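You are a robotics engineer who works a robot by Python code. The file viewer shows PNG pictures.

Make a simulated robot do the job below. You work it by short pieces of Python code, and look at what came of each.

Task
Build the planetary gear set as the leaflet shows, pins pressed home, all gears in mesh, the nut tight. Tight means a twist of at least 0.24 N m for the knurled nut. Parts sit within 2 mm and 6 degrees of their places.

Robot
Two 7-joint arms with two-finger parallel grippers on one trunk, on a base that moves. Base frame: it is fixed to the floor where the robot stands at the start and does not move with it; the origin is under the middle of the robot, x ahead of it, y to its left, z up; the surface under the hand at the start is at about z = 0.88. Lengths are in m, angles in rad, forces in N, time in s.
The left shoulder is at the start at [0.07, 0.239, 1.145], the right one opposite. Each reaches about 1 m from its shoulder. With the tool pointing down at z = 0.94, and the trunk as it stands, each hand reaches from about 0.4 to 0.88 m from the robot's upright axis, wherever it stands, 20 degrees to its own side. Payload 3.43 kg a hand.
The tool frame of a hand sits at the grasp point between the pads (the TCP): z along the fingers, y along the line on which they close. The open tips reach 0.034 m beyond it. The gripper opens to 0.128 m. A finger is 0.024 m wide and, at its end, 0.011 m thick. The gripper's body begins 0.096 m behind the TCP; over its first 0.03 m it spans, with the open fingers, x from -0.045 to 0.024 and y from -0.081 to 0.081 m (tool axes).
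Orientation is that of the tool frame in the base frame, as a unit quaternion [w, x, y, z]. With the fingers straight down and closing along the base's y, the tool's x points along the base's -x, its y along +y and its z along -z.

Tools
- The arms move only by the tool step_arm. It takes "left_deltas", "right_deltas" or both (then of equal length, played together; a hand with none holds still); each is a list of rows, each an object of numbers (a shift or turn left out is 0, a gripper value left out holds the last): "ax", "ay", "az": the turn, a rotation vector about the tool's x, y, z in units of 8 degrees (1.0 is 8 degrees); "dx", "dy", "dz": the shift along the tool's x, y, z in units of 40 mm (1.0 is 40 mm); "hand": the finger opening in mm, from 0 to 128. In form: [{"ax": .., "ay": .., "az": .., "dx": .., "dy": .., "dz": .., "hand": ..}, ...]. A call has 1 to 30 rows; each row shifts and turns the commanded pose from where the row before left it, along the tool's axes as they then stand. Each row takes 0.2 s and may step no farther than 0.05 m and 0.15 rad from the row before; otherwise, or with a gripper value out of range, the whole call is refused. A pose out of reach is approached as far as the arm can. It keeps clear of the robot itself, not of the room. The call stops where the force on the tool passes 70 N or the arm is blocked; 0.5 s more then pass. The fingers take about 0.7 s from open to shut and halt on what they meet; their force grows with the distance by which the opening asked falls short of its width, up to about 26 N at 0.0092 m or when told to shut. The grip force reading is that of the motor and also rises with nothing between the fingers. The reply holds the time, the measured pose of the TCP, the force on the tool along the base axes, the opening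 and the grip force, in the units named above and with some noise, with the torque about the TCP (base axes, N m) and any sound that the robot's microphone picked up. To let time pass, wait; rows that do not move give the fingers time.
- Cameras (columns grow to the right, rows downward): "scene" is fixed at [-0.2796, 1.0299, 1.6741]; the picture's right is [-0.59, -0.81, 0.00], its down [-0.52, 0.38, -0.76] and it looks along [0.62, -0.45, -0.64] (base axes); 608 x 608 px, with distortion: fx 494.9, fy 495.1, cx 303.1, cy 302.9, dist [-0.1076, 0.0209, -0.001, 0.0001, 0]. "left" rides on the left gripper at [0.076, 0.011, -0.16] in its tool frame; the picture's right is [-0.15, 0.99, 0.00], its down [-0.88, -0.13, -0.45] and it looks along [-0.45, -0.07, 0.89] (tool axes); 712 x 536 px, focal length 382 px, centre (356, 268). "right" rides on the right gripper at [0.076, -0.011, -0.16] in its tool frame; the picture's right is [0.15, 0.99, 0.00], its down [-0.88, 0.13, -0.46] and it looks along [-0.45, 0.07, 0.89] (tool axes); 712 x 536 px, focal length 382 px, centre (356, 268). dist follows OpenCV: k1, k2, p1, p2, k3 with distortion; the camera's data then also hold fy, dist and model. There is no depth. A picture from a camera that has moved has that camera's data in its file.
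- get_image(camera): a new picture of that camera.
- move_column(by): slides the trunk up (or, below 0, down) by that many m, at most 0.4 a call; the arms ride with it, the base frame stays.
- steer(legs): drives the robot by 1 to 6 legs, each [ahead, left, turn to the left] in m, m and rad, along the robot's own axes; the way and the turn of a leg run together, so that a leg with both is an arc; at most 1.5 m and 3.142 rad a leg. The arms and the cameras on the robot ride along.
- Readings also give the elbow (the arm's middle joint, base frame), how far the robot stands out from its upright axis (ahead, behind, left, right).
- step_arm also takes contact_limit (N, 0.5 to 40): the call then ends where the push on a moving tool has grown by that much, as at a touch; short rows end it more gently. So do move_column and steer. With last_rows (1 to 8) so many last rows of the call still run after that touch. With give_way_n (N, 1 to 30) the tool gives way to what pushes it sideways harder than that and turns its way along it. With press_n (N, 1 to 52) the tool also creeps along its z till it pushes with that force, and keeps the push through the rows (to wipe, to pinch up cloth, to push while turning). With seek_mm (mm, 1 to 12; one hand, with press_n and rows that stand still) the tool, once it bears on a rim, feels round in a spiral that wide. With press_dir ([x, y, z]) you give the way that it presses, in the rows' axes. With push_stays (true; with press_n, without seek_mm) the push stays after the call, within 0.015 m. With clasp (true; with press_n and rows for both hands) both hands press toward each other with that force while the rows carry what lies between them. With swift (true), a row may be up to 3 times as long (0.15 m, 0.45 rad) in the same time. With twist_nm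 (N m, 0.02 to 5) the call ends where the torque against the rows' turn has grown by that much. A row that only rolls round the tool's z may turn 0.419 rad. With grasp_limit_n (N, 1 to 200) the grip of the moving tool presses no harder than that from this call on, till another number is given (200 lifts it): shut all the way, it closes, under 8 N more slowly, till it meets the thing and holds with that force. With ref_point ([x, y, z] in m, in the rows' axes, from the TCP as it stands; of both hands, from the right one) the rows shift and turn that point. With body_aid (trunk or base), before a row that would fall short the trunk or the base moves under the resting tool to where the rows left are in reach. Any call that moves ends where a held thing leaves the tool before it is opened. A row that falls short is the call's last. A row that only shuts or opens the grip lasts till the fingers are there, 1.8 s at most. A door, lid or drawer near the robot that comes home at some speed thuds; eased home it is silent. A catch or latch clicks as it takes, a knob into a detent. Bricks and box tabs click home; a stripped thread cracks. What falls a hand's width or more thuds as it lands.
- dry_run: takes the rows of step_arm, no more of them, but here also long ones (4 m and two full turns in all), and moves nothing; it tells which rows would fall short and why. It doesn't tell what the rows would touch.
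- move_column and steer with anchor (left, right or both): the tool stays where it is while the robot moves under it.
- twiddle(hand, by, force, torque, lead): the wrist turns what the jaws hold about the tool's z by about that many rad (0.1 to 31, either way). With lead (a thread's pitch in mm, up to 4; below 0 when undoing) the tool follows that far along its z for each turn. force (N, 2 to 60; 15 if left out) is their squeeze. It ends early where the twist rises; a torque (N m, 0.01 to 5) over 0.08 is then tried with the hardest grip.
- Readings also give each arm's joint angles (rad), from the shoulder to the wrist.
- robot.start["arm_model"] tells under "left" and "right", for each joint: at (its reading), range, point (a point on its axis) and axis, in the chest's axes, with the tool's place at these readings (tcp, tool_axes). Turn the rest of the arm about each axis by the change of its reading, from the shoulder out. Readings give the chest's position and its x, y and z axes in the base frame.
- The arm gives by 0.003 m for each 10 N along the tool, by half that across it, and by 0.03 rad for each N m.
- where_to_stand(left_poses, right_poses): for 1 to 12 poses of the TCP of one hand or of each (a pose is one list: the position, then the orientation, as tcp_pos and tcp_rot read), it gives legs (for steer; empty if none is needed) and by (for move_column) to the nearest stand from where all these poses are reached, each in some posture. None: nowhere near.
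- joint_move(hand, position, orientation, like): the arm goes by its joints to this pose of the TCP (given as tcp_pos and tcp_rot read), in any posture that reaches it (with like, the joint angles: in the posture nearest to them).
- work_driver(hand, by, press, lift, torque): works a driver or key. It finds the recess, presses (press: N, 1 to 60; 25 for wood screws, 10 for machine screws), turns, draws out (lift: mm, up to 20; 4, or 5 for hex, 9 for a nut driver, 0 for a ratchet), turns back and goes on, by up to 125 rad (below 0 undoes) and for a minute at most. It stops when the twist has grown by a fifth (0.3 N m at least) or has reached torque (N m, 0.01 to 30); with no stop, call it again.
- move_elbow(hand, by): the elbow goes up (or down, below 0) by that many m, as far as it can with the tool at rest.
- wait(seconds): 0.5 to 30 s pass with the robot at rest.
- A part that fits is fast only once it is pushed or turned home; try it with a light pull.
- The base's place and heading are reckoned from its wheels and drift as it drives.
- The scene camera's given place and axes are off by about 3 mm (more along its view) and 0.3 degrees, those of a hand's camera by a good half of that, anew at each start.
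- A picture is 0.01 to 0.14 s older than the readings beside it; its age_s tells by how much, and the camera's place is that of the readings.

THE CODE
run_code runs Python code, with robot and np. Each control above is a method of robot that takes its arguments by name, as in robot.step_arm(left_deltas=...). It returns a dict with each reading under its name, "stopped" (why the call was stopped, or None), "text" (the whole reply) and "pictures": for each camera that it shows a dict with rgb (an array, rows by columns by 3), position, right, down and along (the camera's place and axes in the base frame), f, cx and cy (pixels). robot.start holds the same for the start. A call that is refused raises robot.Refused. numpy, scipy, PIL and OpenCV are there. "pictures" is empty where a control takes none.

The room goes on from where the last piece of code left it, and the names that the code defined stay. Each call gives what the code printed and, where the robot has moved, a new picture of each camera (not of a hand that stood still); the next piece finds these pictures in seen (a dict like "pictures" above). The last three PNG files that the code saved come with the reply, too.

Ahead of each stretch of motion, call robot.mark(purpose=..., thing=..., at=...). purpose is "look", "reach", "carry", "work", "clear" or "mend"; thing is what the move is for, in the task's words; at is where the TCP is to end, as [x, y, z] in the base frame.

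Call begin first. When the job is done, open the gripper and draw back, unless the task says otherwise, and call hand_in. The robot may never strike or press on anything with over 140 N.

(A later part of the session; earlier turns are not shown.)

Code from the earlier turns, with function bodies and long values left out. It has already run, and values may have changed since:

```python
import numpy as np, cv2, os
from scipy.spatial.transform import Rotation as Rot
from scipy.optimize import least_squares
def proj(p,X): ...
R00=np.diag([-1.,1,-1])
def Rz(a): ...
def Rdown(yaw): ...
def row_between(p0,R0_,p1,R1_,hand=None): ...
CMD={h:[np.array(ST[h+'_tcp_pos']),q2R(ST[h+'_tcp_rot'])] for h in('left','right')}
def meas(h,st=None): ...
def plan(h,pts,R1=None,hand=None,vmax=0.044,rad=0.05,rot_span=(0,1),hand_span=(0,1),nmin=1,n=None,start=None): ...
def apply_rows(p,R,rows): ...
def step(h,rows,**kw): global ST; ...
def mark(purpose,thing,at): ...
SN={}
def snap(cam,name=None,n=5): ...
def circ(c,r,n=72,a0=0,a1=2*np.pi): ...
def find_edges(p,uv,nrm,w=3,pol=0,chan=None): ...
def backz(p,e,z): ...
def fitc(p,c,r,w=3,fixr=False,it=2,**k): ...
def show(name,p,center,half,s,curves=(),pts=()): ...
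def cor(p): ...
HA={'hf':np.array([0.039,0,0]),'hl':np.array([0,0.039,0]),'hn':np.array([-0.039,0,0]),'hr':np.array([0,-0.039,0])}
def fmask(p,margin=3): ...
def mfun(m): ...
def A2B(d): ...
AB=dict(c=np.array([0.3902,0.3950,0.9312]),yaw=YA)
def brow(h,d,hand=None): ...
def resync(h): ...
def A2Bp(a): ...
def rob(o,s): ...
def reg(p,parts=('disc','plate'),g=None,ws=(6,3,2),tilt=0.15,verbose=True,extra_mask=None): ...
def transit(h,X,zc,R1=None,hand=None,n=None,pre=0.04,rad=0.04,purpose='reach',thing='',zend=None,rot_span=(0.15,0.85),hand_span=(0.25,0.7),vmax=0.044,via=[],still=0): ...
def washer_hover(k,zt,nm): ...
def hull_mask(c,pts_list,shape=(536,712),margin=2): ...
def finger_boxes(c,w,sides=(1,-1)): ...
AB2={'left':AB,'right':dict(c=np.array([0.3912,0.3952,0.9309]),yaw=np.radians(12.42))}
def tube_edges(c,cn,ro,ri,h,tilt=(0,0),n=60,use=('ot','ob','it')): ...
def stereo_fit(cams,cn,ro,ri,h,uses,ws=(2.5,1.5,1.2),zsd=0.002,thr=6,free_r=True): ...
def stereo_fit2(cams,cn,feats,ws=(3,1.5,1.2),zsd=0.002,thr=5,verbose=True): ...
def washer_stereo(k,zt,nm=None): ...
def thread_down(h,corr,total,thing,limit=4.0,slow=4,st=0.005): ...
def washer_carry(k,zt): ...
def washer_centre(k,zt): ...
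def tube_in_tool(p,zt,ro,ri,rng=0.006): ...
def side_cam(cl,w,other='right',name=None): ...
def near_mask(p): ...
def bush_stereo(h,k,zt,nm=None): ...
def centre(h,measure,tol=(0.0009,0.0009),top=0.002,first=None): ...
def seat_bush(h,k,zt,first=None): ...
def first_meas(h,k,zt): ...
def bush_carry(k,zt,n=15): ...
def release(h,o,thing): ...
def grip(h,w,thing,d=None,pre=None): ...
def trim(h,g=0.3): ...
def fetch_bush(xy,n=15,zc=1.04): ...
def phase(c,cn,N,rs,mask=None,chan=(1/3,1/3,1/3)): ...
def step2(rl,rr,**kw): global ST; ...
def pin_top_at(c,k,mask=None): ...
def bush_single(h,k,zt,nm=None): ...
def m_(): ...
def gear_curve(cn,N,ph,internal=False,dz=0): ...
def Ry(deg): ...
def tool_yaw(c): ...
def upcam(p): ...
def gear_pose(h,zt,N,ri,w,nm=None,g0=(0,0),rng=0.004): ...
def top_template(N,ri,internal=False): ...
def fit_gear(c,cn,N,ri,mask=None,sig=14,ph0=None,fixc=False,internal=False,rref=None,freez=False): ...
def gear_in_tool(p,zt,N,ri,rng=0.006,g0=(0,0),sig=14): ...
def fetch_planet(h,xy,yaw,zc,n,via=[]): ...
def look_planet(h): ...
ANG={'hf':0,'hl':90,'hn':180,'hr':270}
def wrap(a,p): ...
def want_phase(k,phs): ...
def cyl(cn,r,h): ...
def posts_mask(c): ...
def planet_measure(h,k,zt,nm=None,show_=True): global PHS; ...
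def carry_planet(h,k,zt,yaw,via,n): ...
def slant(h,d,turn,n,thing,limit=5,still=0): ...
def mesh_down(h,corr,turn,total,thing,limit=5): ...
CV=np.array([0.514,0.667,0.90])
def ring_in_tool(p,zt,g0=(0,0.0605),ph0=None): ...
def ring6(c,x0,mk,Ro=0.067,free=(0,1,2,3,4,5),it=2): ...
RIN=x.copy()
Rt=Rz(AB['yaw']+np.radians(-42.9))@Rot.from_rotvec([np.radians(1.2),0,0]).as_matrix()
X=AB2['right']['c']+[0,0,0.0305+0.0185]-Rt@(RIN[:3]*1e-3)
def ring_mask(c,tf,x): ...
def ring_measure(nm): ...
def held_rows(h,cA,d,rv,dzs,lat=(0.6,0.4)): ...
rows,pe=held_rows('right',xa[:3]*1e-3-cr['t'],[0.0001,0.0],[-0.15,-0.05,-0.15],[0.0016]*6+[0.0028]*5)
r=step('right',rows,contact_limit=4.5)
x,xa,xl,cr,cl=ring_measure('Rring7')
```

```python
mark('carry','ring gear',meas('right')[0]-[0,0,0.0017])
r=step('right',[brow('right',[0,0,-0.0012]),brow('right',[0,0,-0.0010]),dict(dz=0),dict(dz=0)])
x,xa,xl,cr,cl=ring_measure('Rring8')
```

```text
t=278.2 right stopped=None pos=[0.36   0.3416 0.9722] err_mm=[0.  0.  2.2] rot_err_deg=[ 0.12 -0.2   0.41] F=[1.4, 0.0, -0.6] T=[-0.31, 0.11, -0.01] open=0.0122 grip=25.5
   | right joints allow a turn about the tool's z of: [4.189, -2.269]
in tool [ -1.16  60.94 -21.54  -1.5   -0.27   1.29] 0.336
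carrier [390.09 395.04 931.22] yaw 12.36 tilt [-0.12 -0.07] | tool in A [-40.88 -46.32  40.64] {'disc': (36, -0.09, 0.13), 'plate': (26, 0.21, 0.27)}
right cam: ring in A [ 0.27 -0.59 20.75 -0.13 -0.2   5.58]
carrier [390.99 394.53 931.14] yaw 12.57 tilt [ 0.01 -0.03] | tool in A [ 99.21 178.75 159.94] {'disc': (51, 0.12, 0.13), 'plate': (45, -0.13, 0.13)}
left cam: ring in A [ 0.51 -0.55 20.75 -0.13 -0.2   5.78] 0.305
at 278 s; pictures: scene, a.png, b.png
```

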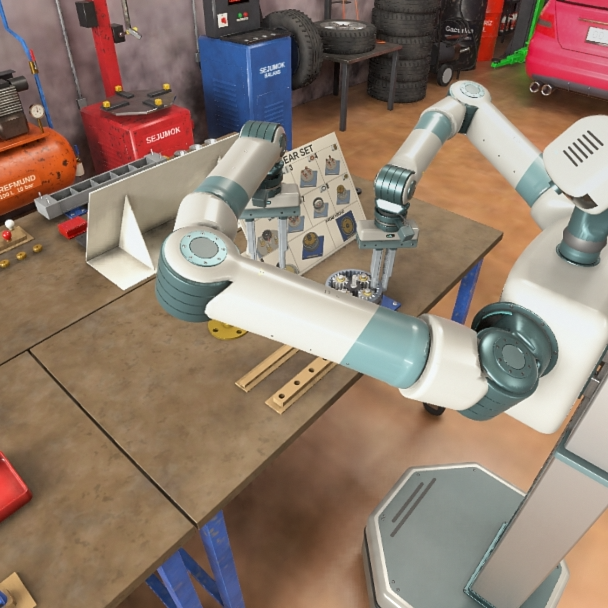

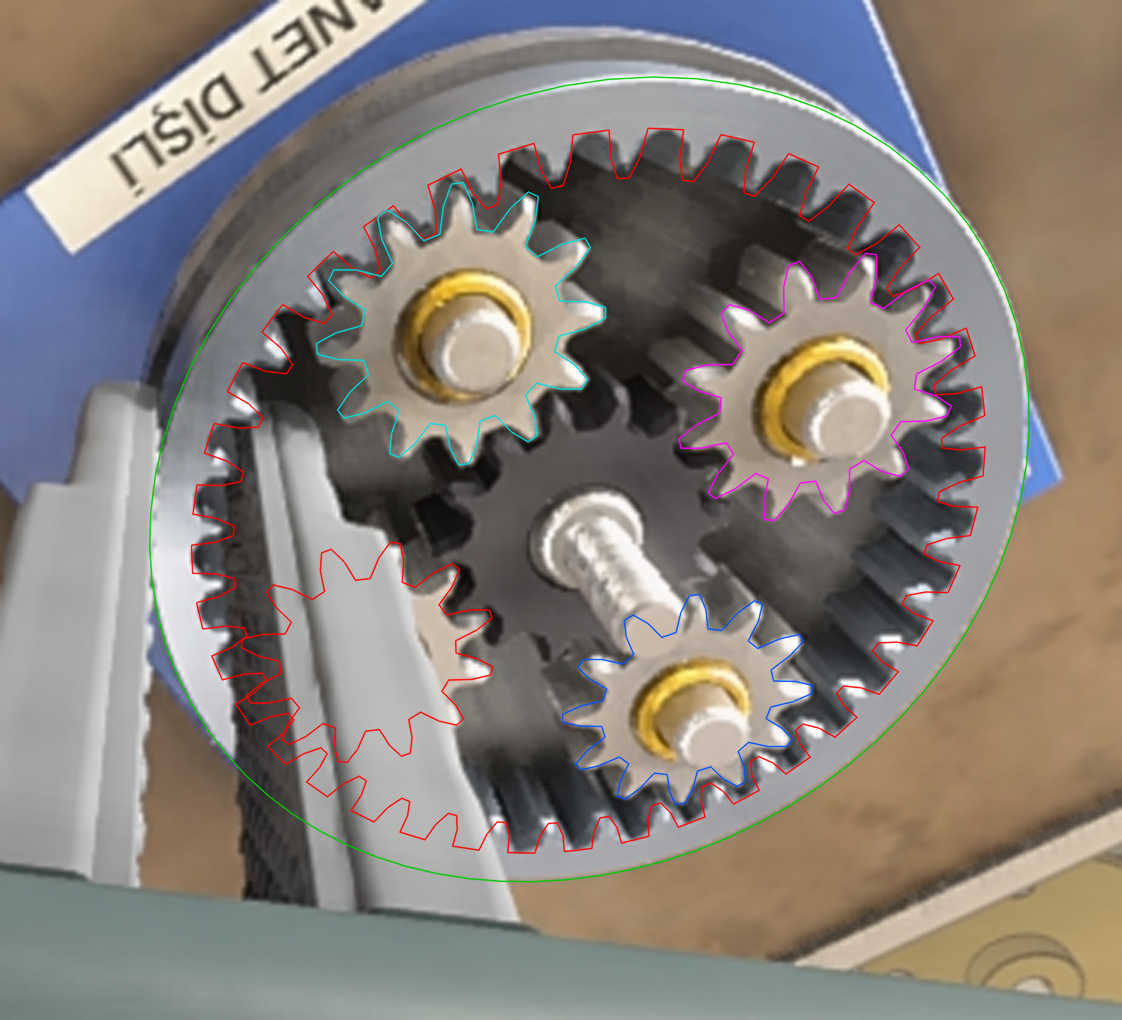

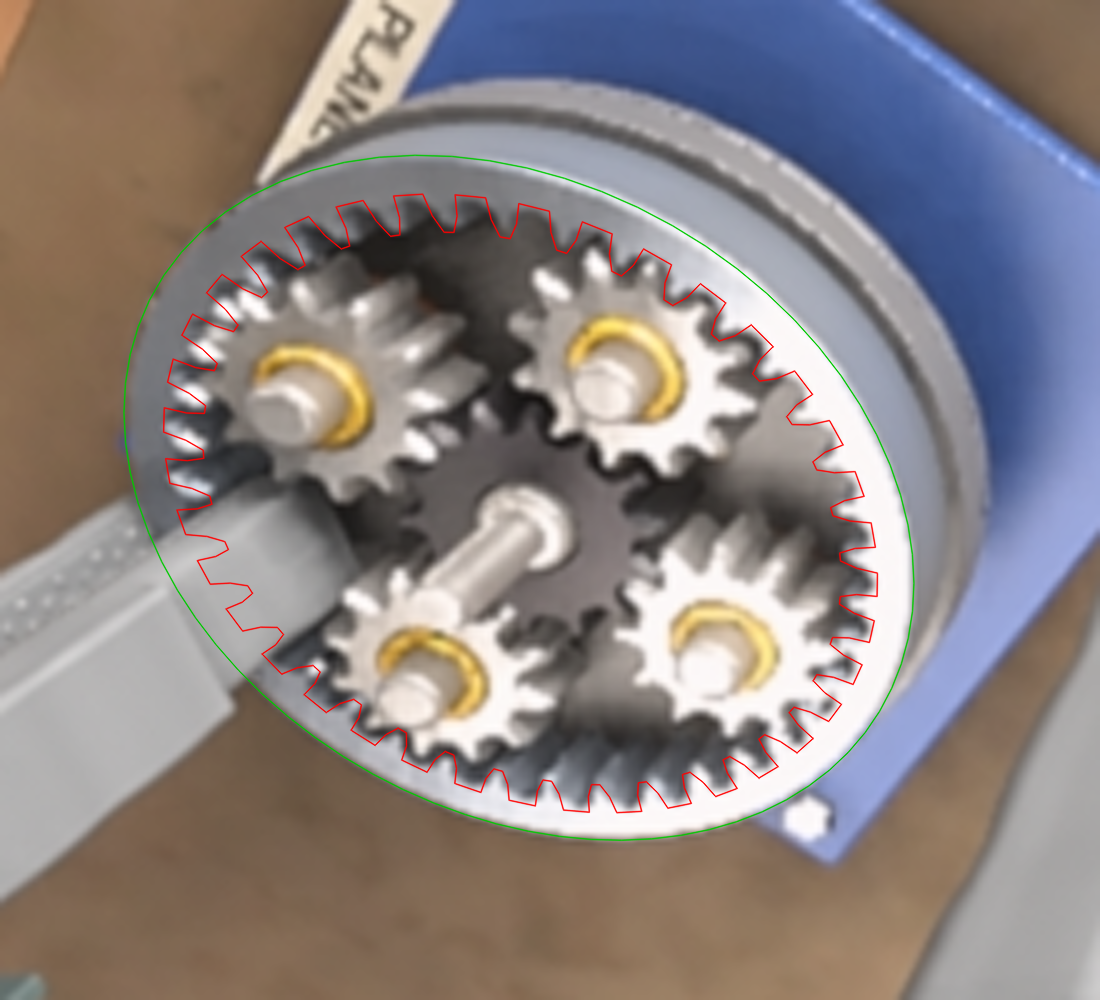

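```python
release('right',17.5,'ring gear')
p=snap('right','Rring9'); p['open']=0.0175; uc=upcam(p)
x,s,tf=ring6(uc,RIN,mfun(fmask(p,1))); print('in tool',np.round(x,2),round(s,3))
show('a.png',uc,[0,0.02,-0.02],(90,80),6,[])
```

```text
t=279.9 right stopped=None pos=[0.36   0.3415 0.9722] err_mm=[ 0.  -0.1  2.2] rot_err_deg=[ 0.15 -0.09  0.52] F=[-0.5, 0.5, -0.4] T=[-0.04, 0.01, 0.02] open=0.0172 grip=0.0
   | right joints allow a turn about the tool's z of: [4.363, -2.269]
in tool [ -1.13  60.63 -21.49  -1.61  -0.43   1.22] 0.332
at 280 s; pictures: scene, right, a.png
```

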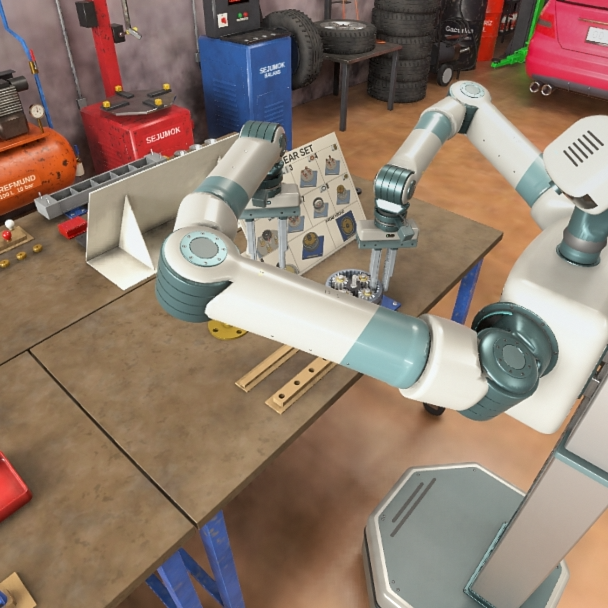

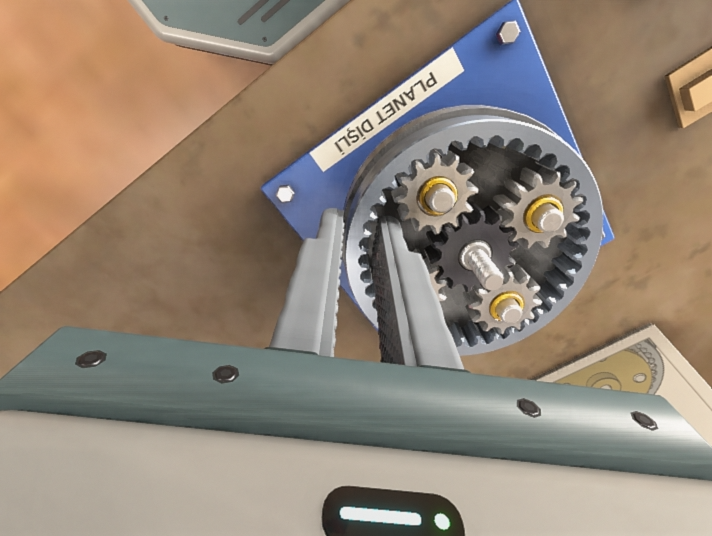

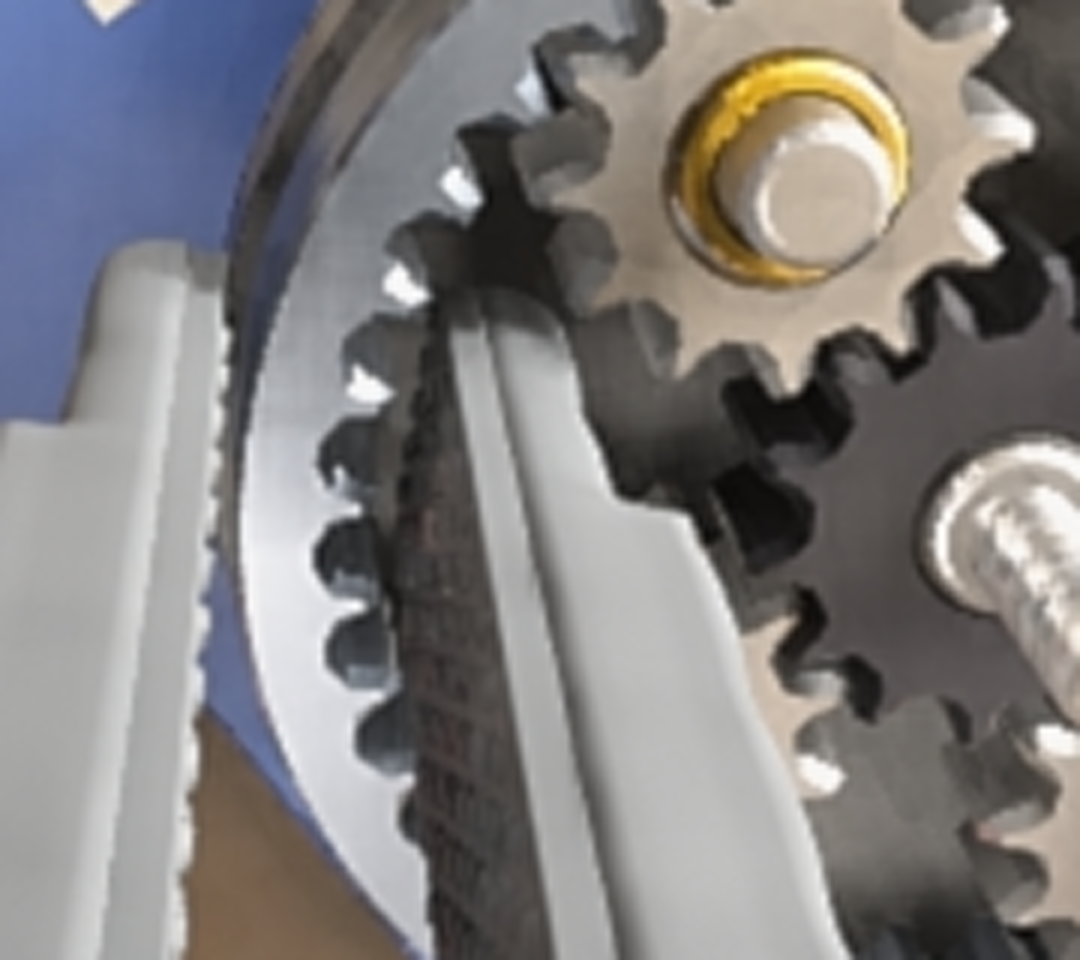

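```python
X=np.array([0.44,0.135,1.12]); mark('clear','ring gear',X); p,R=CMD['right']; p=p.copy()
r0=[brow('right',[-0.0008,0,0.004]),brow('right',[0,0,0.008]),brow('right',[0,0,0.014])]
st=apply_rows(p,R,r0)
rows,_=plan('right',[[p[0]-0.0008,p[1],1.06],X],R1=Rdown(AB['yaw']+np.radians(0)),hand=50,rad=0.04,rot_span=(0.25,1),hand_span=(0.3,0.9),n=11,start=st)
print(robot.dry_run(right_deltas=r0+rows)['text'])
step('right',r0+rows)
p=snap('right','Rside2'); p['open']=0.05; cr=reg(p,g=AB2['right'])
q=snap('left','Lpark2'); q['open']=0.046; cl=reg(q,g=AB2['left'])
for c,nm in((cr,'a.png'),(cl,'b.png')):
    xl,s,tf=ring6(c,[0.3,-0.4,20,0,0,5.6],mfun(fmask(p if c is cr else q,1)|posts_mask(c))); print(np.round(xl,2),round(s,3))
    show(nm,c,[0,0,0.01],(100,95),5.5,[tf(xl,circ([0,0,0],0.067))])
```

```text
every row is in reach
t=283.6 right stopped=None pos=[0.4415 0.1354 1.1187] err_mm=[ 1.5  0.4 -1.3] rot_err_deg=[ 0.38 -0.3   0.13] F=[0.1, 0.0, 0.5] T=[-0.02, -0.02, 0.03] open=0.0504 grip=0.0
   | right joints allow a turn about the tool's z of: [5.236, -1.047]
carrier [392.1  395.65 931.6 ] yaw 12.43 tilt [ 0.   -0.01] | tool in A [  -7.28 -264.87  187.26] {'disc': (49, 0.12, 0.23), 'plate': (56, -0.01, 0.12)}
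carrier [390.96 394.11 930.44] yaw 12.6 tilt [ 0.01 -0.06] | tool in A [ 99.19 177.78 160.3 ] {'disc': (56, 0.12, 0.13), 'plate': (46, -0.13, 0.14)}
[-0.24 -1.54 20.64  0.2  -0.45  5.4 ] 0.336
[ 0.38 -0.52 20.88 -0.26 -0.05  5.53] 0.311
at 284 s; pictures: scene, right, a.png, b.png
```

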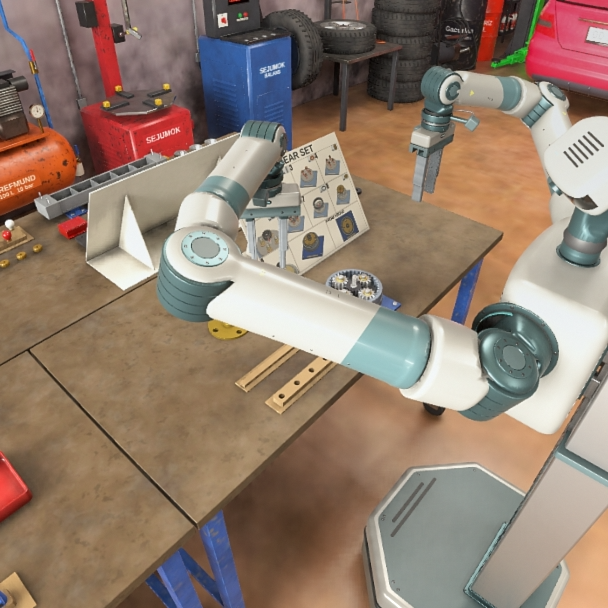

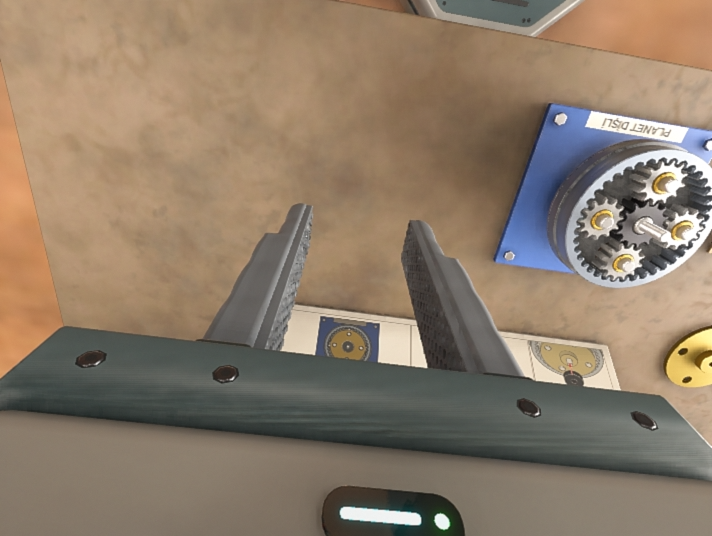

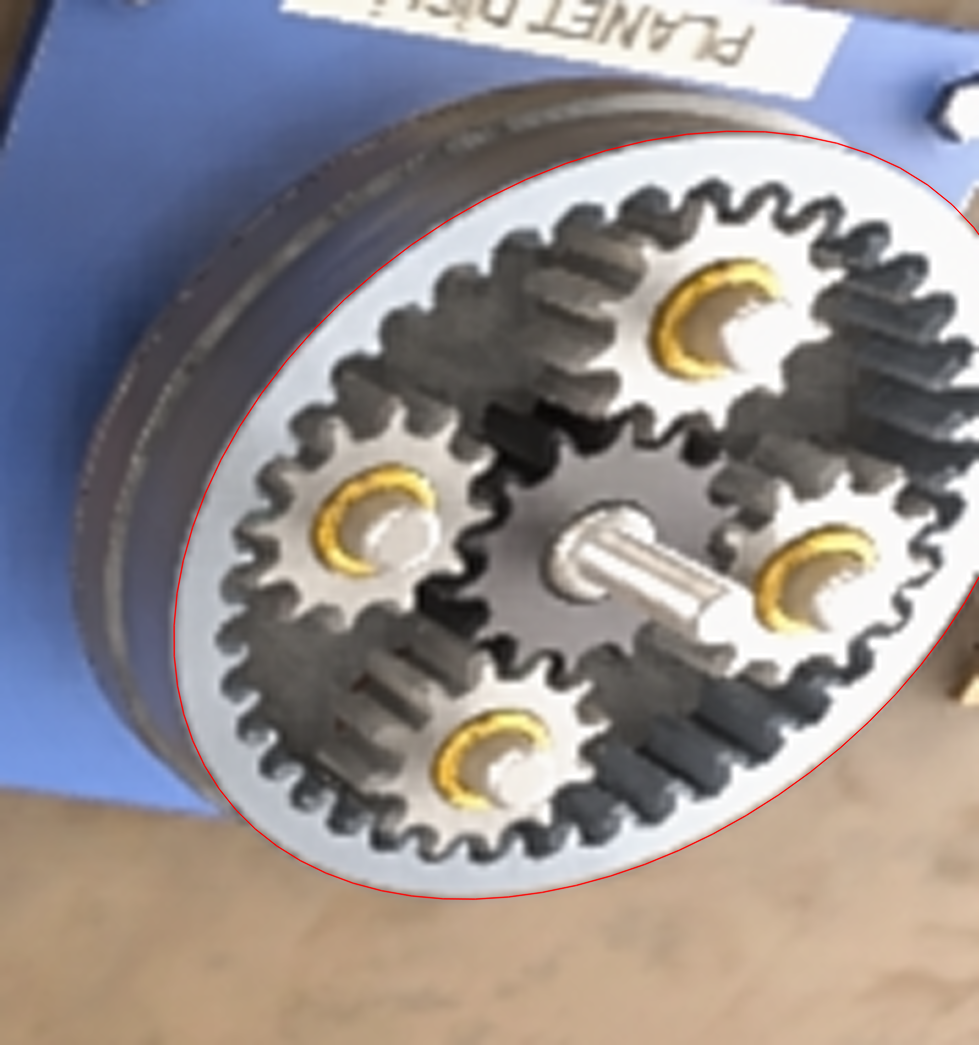

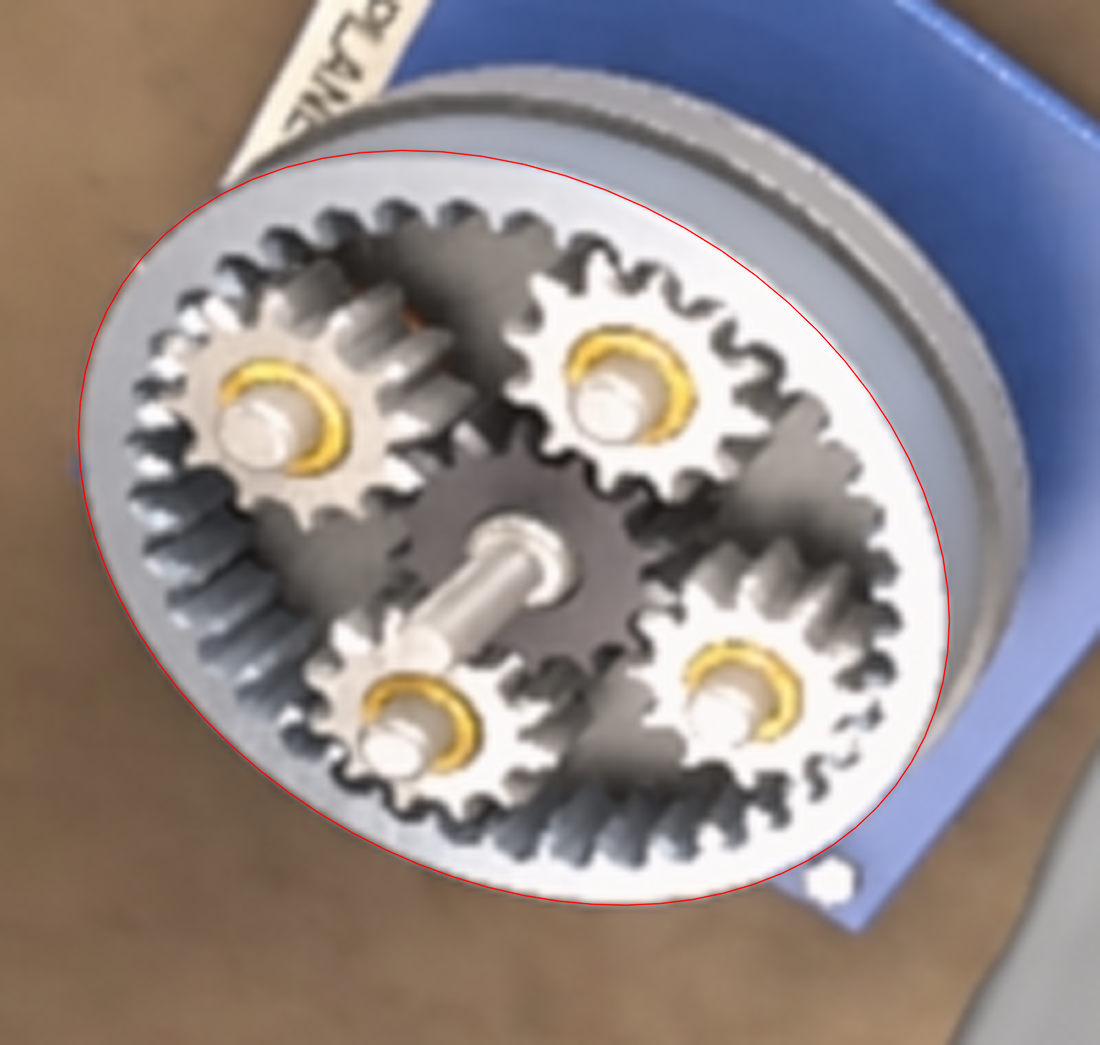

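```python
cq=cor(SN['Lpark2']); show('a.png',cq,CV,(70,70),8)
cs=cor(SN['Rside2']); show('b.png',cs,CV,(70,70),8)
for nm in SN:
    try:
        c=cor(SN[nm]); u=proj(c,CV)[0]
        if 30<u[0]<690 and 20<u[1]<370 and (CV-c['position'])@c['along']>0: print(nm,u.round(),np.round(c['position'],3),round(np.linalg.norm(CV-c['position']),3))
    except Exception as e: pass
```

```text
L2 [689.  52.] [0.284 0.637 1.208] 0.386
RpA [646. 331.] [0.351 0.392 1.17 ] 0.418
RpA2 [661. 334.] [0.353 0.394 1.157] 0.408
RpA3 [681. 352.] [0.351 0.392 1.135] 0.397
Lpark [468. 174.] [0.386 0.636 1.251] 0.375
Rring5L [467. 175.] [0.385 0.638 1.25 ] 0.374
Rring6L [467. 175.] [0.385 0.638 1.25 ] 0.374
Rring7L [467. 175.] [0.385 0.638 1.25 ] 0.374
Rring8L [467. 175.] [0.385 0.638 1.25 ] 0.374
Lpark2 [468. 174.] [0.385 0.637 1.25 ] 0.374
at 284 s; pictures: a.png, b.png
```

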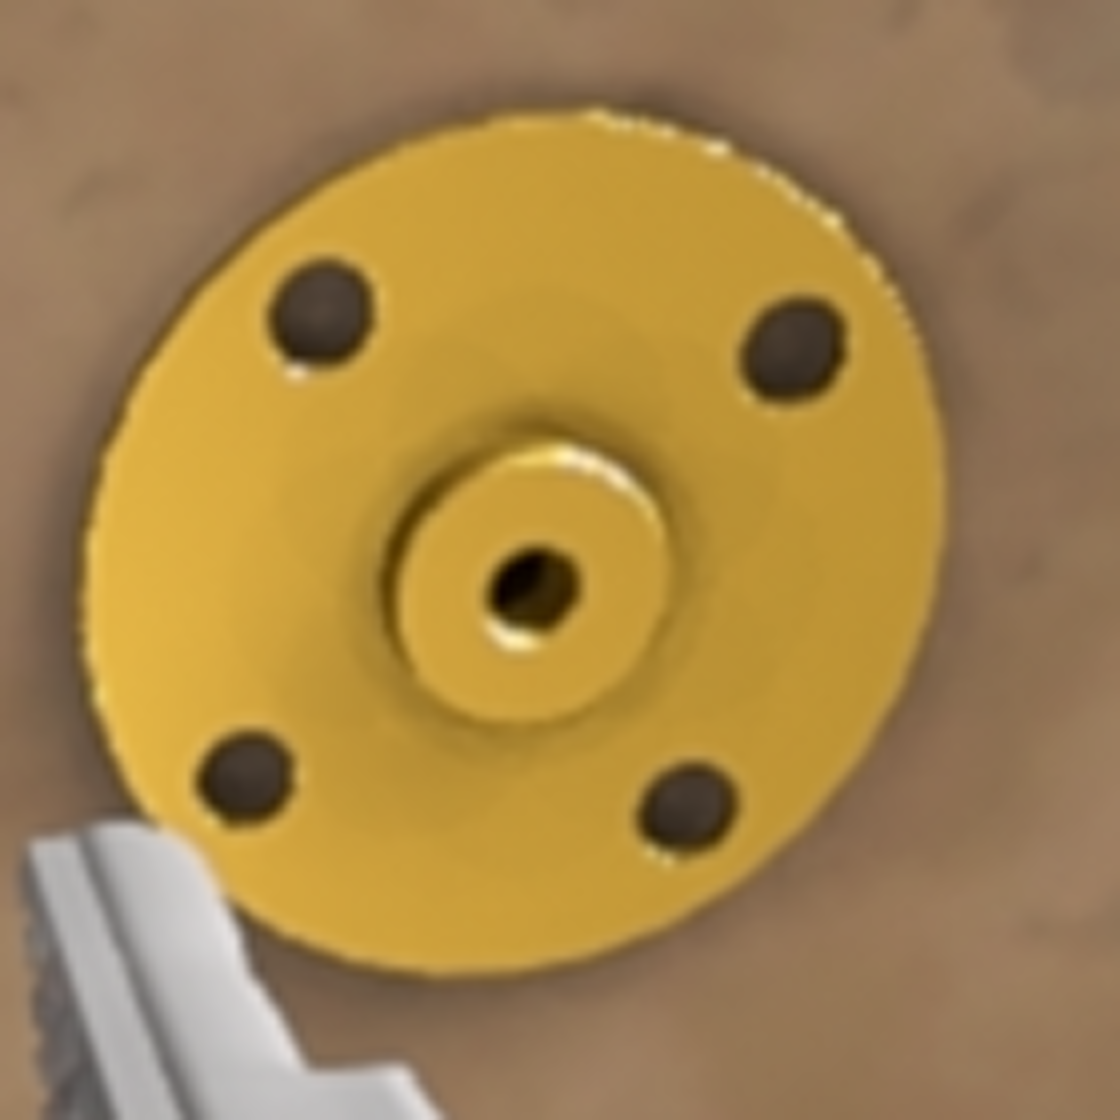

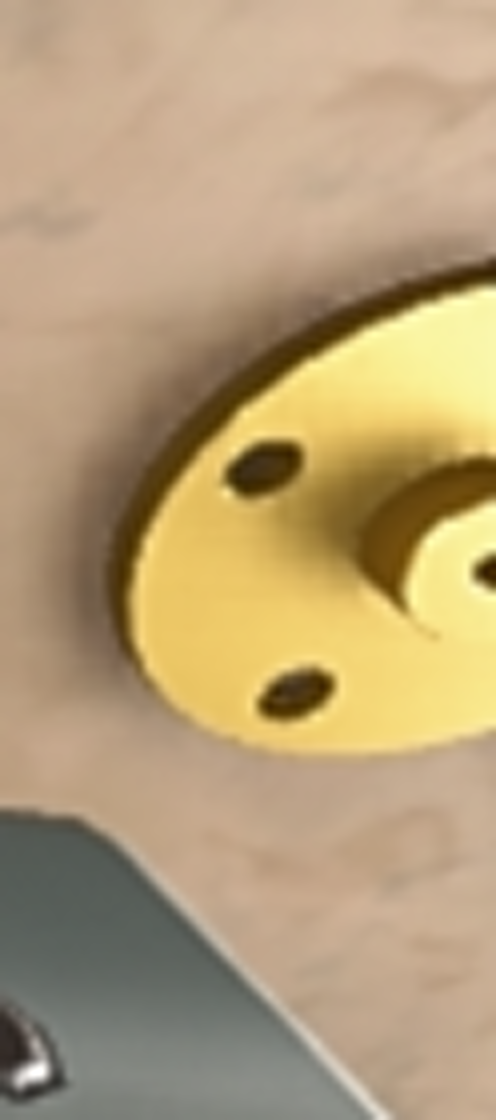

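```python
x0,y0=int(proj(cq,CV)[0][0]-70),int(proj(cq,CV)[0][1]-70)
hp=(np.array([[322,313],[794,350],[687,809],[245,777]])+.5)/8-.5+[x0,y0]
YC=(0.6,0.6,-1.2)
for z in (0.884,0.886,0.888):
    H=[fitc(cq,backz(cq,u[None],z)[0],0.0062,w=2.5,chan=YC) for u in hp]; Hc=np.array([h['c'] for h in H]); cc=Hc.mean(0); d=Hc-cc
    o=fitc(cq,cc,0.051,w=3,chan=(-0.6,-0.6,1.2))
    print(z,cc,np.round(np.linalg.norm(d,axis=1)*1e3,2),np.round(np.degrees(np.arctan2(d[:,1],d[:,0]))%90,2),[round(h['r']*1e3,2) for h in H],'outer',o['c'],o['r'])
c2=cor(SN['RpA2']); show('a.png',c2,CV,(60,60),9,[circ(cc*[1,1,0]+[0,0,0.886],0.051),circ(cc*[1,1,0]+[0,0,0.881],0.051),circ(cc*[1,1,0]+[0,0,0.886],0.016),circ(cc*[1,1,0]+[0,0,0.896],0.016)])
ub=(np.array([[533,588]])+.5)/8-.5+[x0,y0]
for z in (0.894,0.896,0.898,0.9): print(z,backz(cq,ub,z), fitc(cq,backz(cq,ub,z)[0],0.0055,w=2,pol=1)['r'], fitc(cq,backz(cq,ub,z)[0],0.016,w=2,pol=-1)['r'])
```

```text
0.884 [0.5158 0.6625 0.884 ] [39.02 39.01 39.05 39.03] [3.35 3.3  3.38 3.25] [np.float64(5.93), np.float64(5.85), np.float64(5.78), np.float64(5.78)] outer [0.5159 0.6624 0.884 ] 0.051121850371579146
0.886 [0.5151 0.6623 0.886 ] [38.8  38.81 38.84 38.83] [3.35 3.31 3.38 3.24] [np.float64(5.89), np.float64(5.81), np.float64(5.74), np.float64(5.75)] outer [0.5152 0.6622 0.886 ] 0.05084118756135603
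0.888 [0.5144 0.6622 0.888 ] [38.58 38.59 38.63 38.61] [3.35 3.3  3.37 3.23] [np.float64(5.86), np.float64(5.78), np.float64(5.71), np.float64(5.71)] outer [0.5145 0.6621 0.888 ] 0.050565367486448395
0.894 [[0.5157 0.6628 0.894 ]] 0.005053916892579686 0.015858205204332874
0.896 [[0.5149 0.6627 0.896 ]] 0.005024983761137216 0.015767834240776435
0.898 [[0.5142 0.6625 0.898 ]] 0.004996081937615318 0.01568148868811691
0.9 [[0.5135 0.6624 0.9   ]] 0.004970608395014067 0.015590881270426783
at 284 s; pictures: a.png
```

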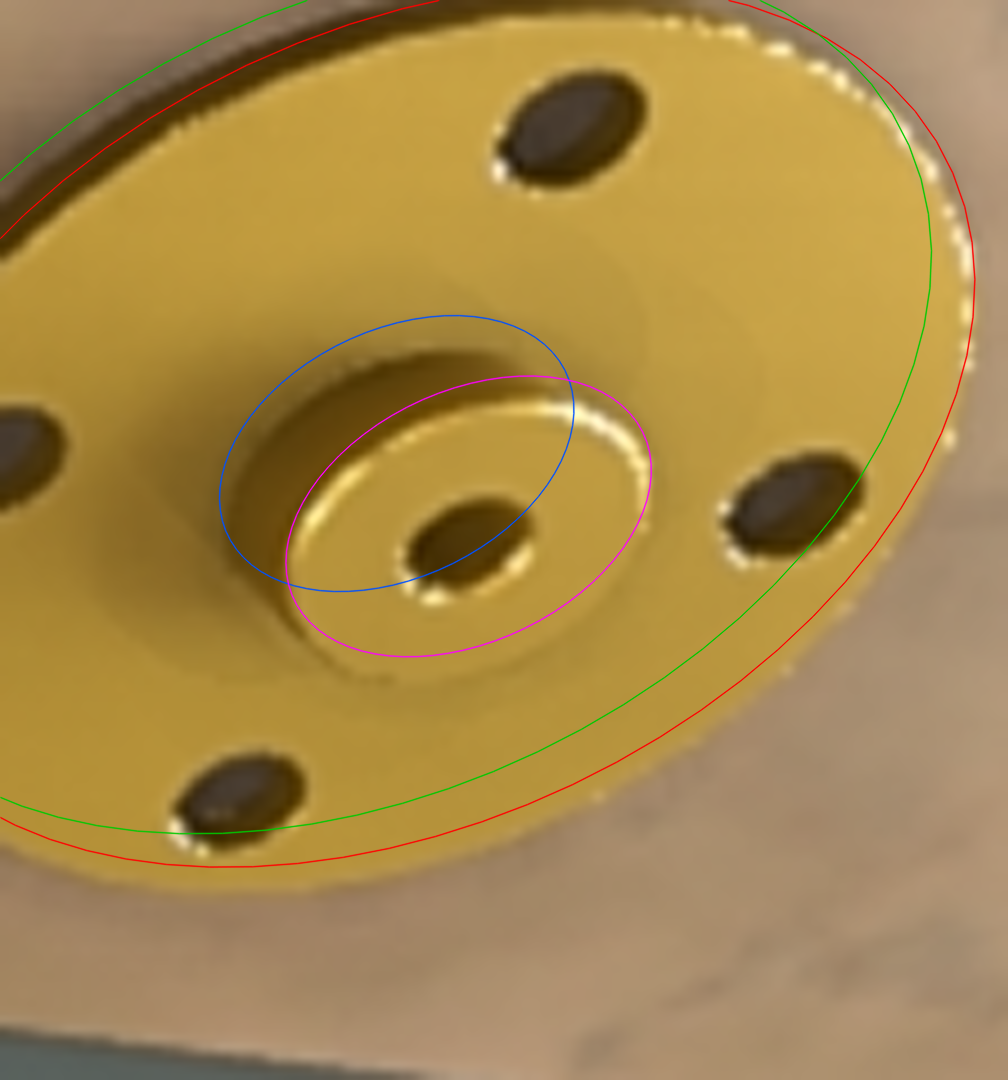

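```python
X=np.array([0.5158,0.6625,0.924]); mark('reach','cover',X)
rows,_=plan('left',[[X[0],X[1],0.98],X],R1=Rdown(np.radians(3.3-45)),rad=0.04,rot_span=(0,0.7),n=11)
print(robot.dry_run(left_deltas=rows)['text'])
step('left',rows+[dict(dz=0)])
def cover_fit(c,x0,mask,free=(0,1,2,5),ws=(4,2,1.5),verbose=True,Ro=0.0511,rh=0.00585):
    """x = centre of the plate's top (mm), tilt (deg), hole phase (deg)"""
    def tf(x,Q): return Q@(Rot.from_rotvec(np.radians([x[3],x[4],0])).as_matrix()@Rz(np.radians(x[5]))).T+np.array(x[:3])*1e-3
    x=np.array(x0,float); fr=list(free); mk=mfun(mask)
    for w in ws:
        D=[]
        for cen,r_,n,sg in [((0,0),Ro,120,1)]+[((0.039*np.cos(a),0.039*np.sin(a)),rh,24,-1) for a in np.arange(4)*np.pi/2]:
            a=np.linspace(0,2*np.pi,n,endpoint=False); N=np.stack([np.cos(a),np.sin(a),0*a],1); P_=N*r_+[cen[0],cen[1],0]
            uv=proj(c,tf(x,P_)); nr=proj(c,tf(x,P_+N*1e-4))-uv; tg=proj(c,tf(x,P_+np.cross([0,0,1],N)*1e-4))-uv
            q=np.stack([tg[:,1],-tg[:,0]],1); q/=np.linalg.norm(q,axis=1)[:,None]; nr=q*np.sign((q*nr).sum(1))[:,None]
            e,m=find_edges(c,uv,nr,w,0,tuple(-sg*np.array([0.7,0.5,-1.2]))); ok=(m>6)&mk(e)&mk(uv)
            if ok.sum()>2: D.append((P_[ok],N[ok]*sg,e[ok],nr[ok]))
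        def f(y,split=False):
            xx=x.copy(); xx[fr]=y[:-2]
            o=[((proj(c,tf(xx,P_+N*(y[-2] if i==0 else y[-1])*1e-3))-e)*nr).sum(1) for i,(P_,N,e,nr) in enumerate(D)]
            return o if split else np.r_[np.concatenate([rob(k,0.4)*0.5 for k in o]),y[-2]/0.15,y[-1]/0.3]
        y=least_squares(f,np.r_[x[fr],0,0]).x; x[fr]=y[:-2]
    if verbose: print('  cover',np.round(x,2),np.round(y[-2:],2),[(len(o),round(float(np.median(np.abs(o))),2)) for o in f(y,True)])
    return x,tf,np.vstack([d[2] for d in D])
def cover_curves(tf,x): return [tf(x,circ([0,0,0],0.0511))]+[tf(x,circ([0.039*np.cos(a),0.039*np.sin(a),0],0.00585)) for a in np.arange(4)*np.pi/2]+[tf(x,circ([0,0,0.0095],0.016)),tf(x,circ([0,0,0.0095],0.0052))]
p=snap('left','Lcov0'); p['open']=0.046; c=cor(p); uc=upcam(p); print(c['t'])
g=R00@(c['R'].T@(np.array([0.5158,0.6625,0.8845])-c['t']))
x,tf,e=cover_fit(uc,np.r_[g*1e3,0,0,45],fmask(p,2))
print('plate top z',c['t'][2]+x[2]*1e-3)
show('a.png',uc,x[:3]*1e-3,(130,120),4,cover_curves(tf,x),[e])
```

```text
every row is in reach
t=286.8 left stopped=None pos=[0.5127 0.6648 0.9252] err_mm=[-3.1  2.3  1.2] rot_err_deg=[ 0.11 -0.04  0.33] F=[0.1, 0.7, -0.4] T=[0.0, 0.0, 0.03] open=0.0461 grip=0.1
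   | left joints allow a turn about the tool's z of: [2.967, -2.967]
[0.513  0.6643 0.925 ]
  cover [  2.77  -0.18 -39.34   0.     0.    44.45] [-0.01 -0.19] [(81, 0.43), (5, 0.09), (23, 0.27), (19, 0.22), (8, 0.39)]
plate top z 0.8856657479184095
at 287 s; pictures: scene, left, a.png
```

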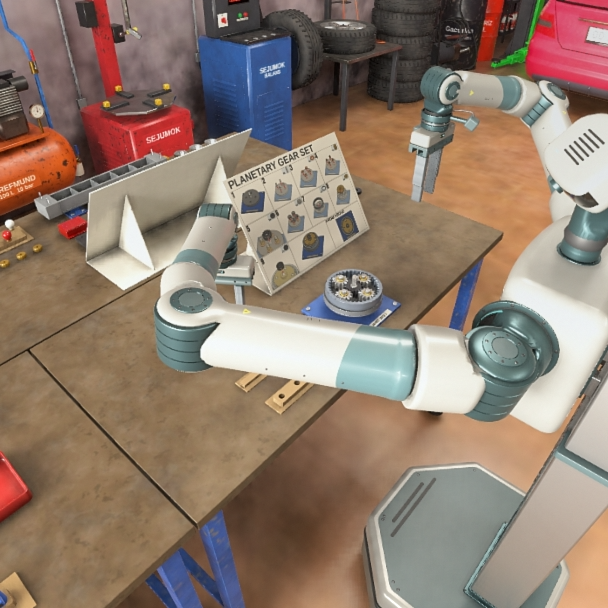

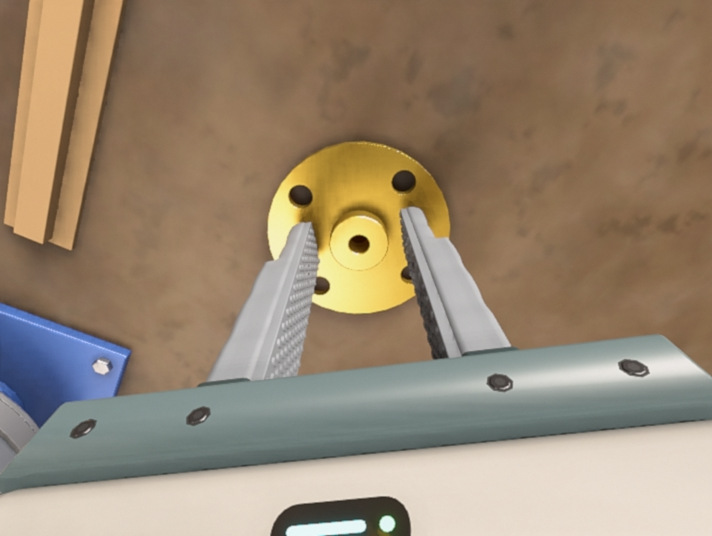

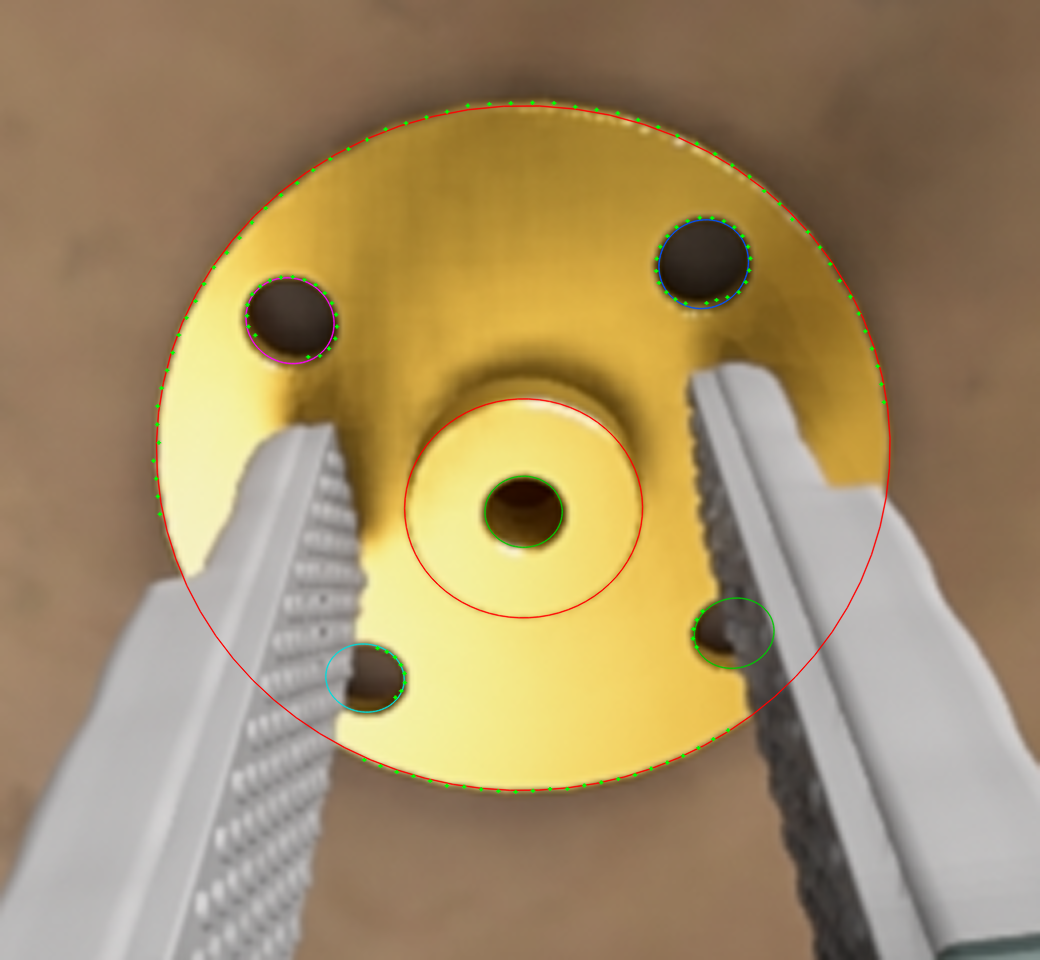

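```python
grip('left',0,'cover',d=R00.T@np.array([0.0018,-0.0002,-0.003]))
p=snap('left','Lcov1'); p['open']=0.033; c=cor(p); uc=upcam(p); print(c['t'])
x,tf,e=cover_fit(uc,[0.5,0,-36.5,0,0,44.5],fmask(p,2)); CIN=x.copy()
print('plate top z',c['t'][2]+x[2]*1e-3)
show('a.png',uc,x[:3]*1e-3,(130,120),4,cover_curves(tf,x),[e])
# where the stud's and pins' tops are, from the last left pictures
for nm in ('Lhr0','Lhr1','Lhr2'):
    cc=reg(SN[nm],g=AB2['left'],verbose=False)
    if nm=='Lhr1': show('b.png',cc,[0,0.01,0.03],(110,80),5,[circ([0,0,0.051],0.005)]+[circ(HA[k]+[0,0,0.031],0.0055) for k in HA])
```

```text
t=287.7 left stopped=None pos=[0.5153 0.6646 0.9252] err_mm=[-1.71  3.45  4.2 ] rot_err_deg=[ 0.21 -0.08  0.33] F=[-2.2, 2.3, 4.9] T=[-0.01, 0.04, 0.01] open=0.0317 grip=26.2
   | left joints allow a turn about the tool's z of: [2.967, -2.967]
[0.5155 0.664  0.9245]
  cover [  1.31  -0.07 -38.64   0.     0.    44.46] [ 0.   -0.28] [(78, 0.46), (20, 0.1), (19, 0.16)]
plate top z 0.8858793503966331
at 288 s; pictures: scene, left, a.png, b.png
```

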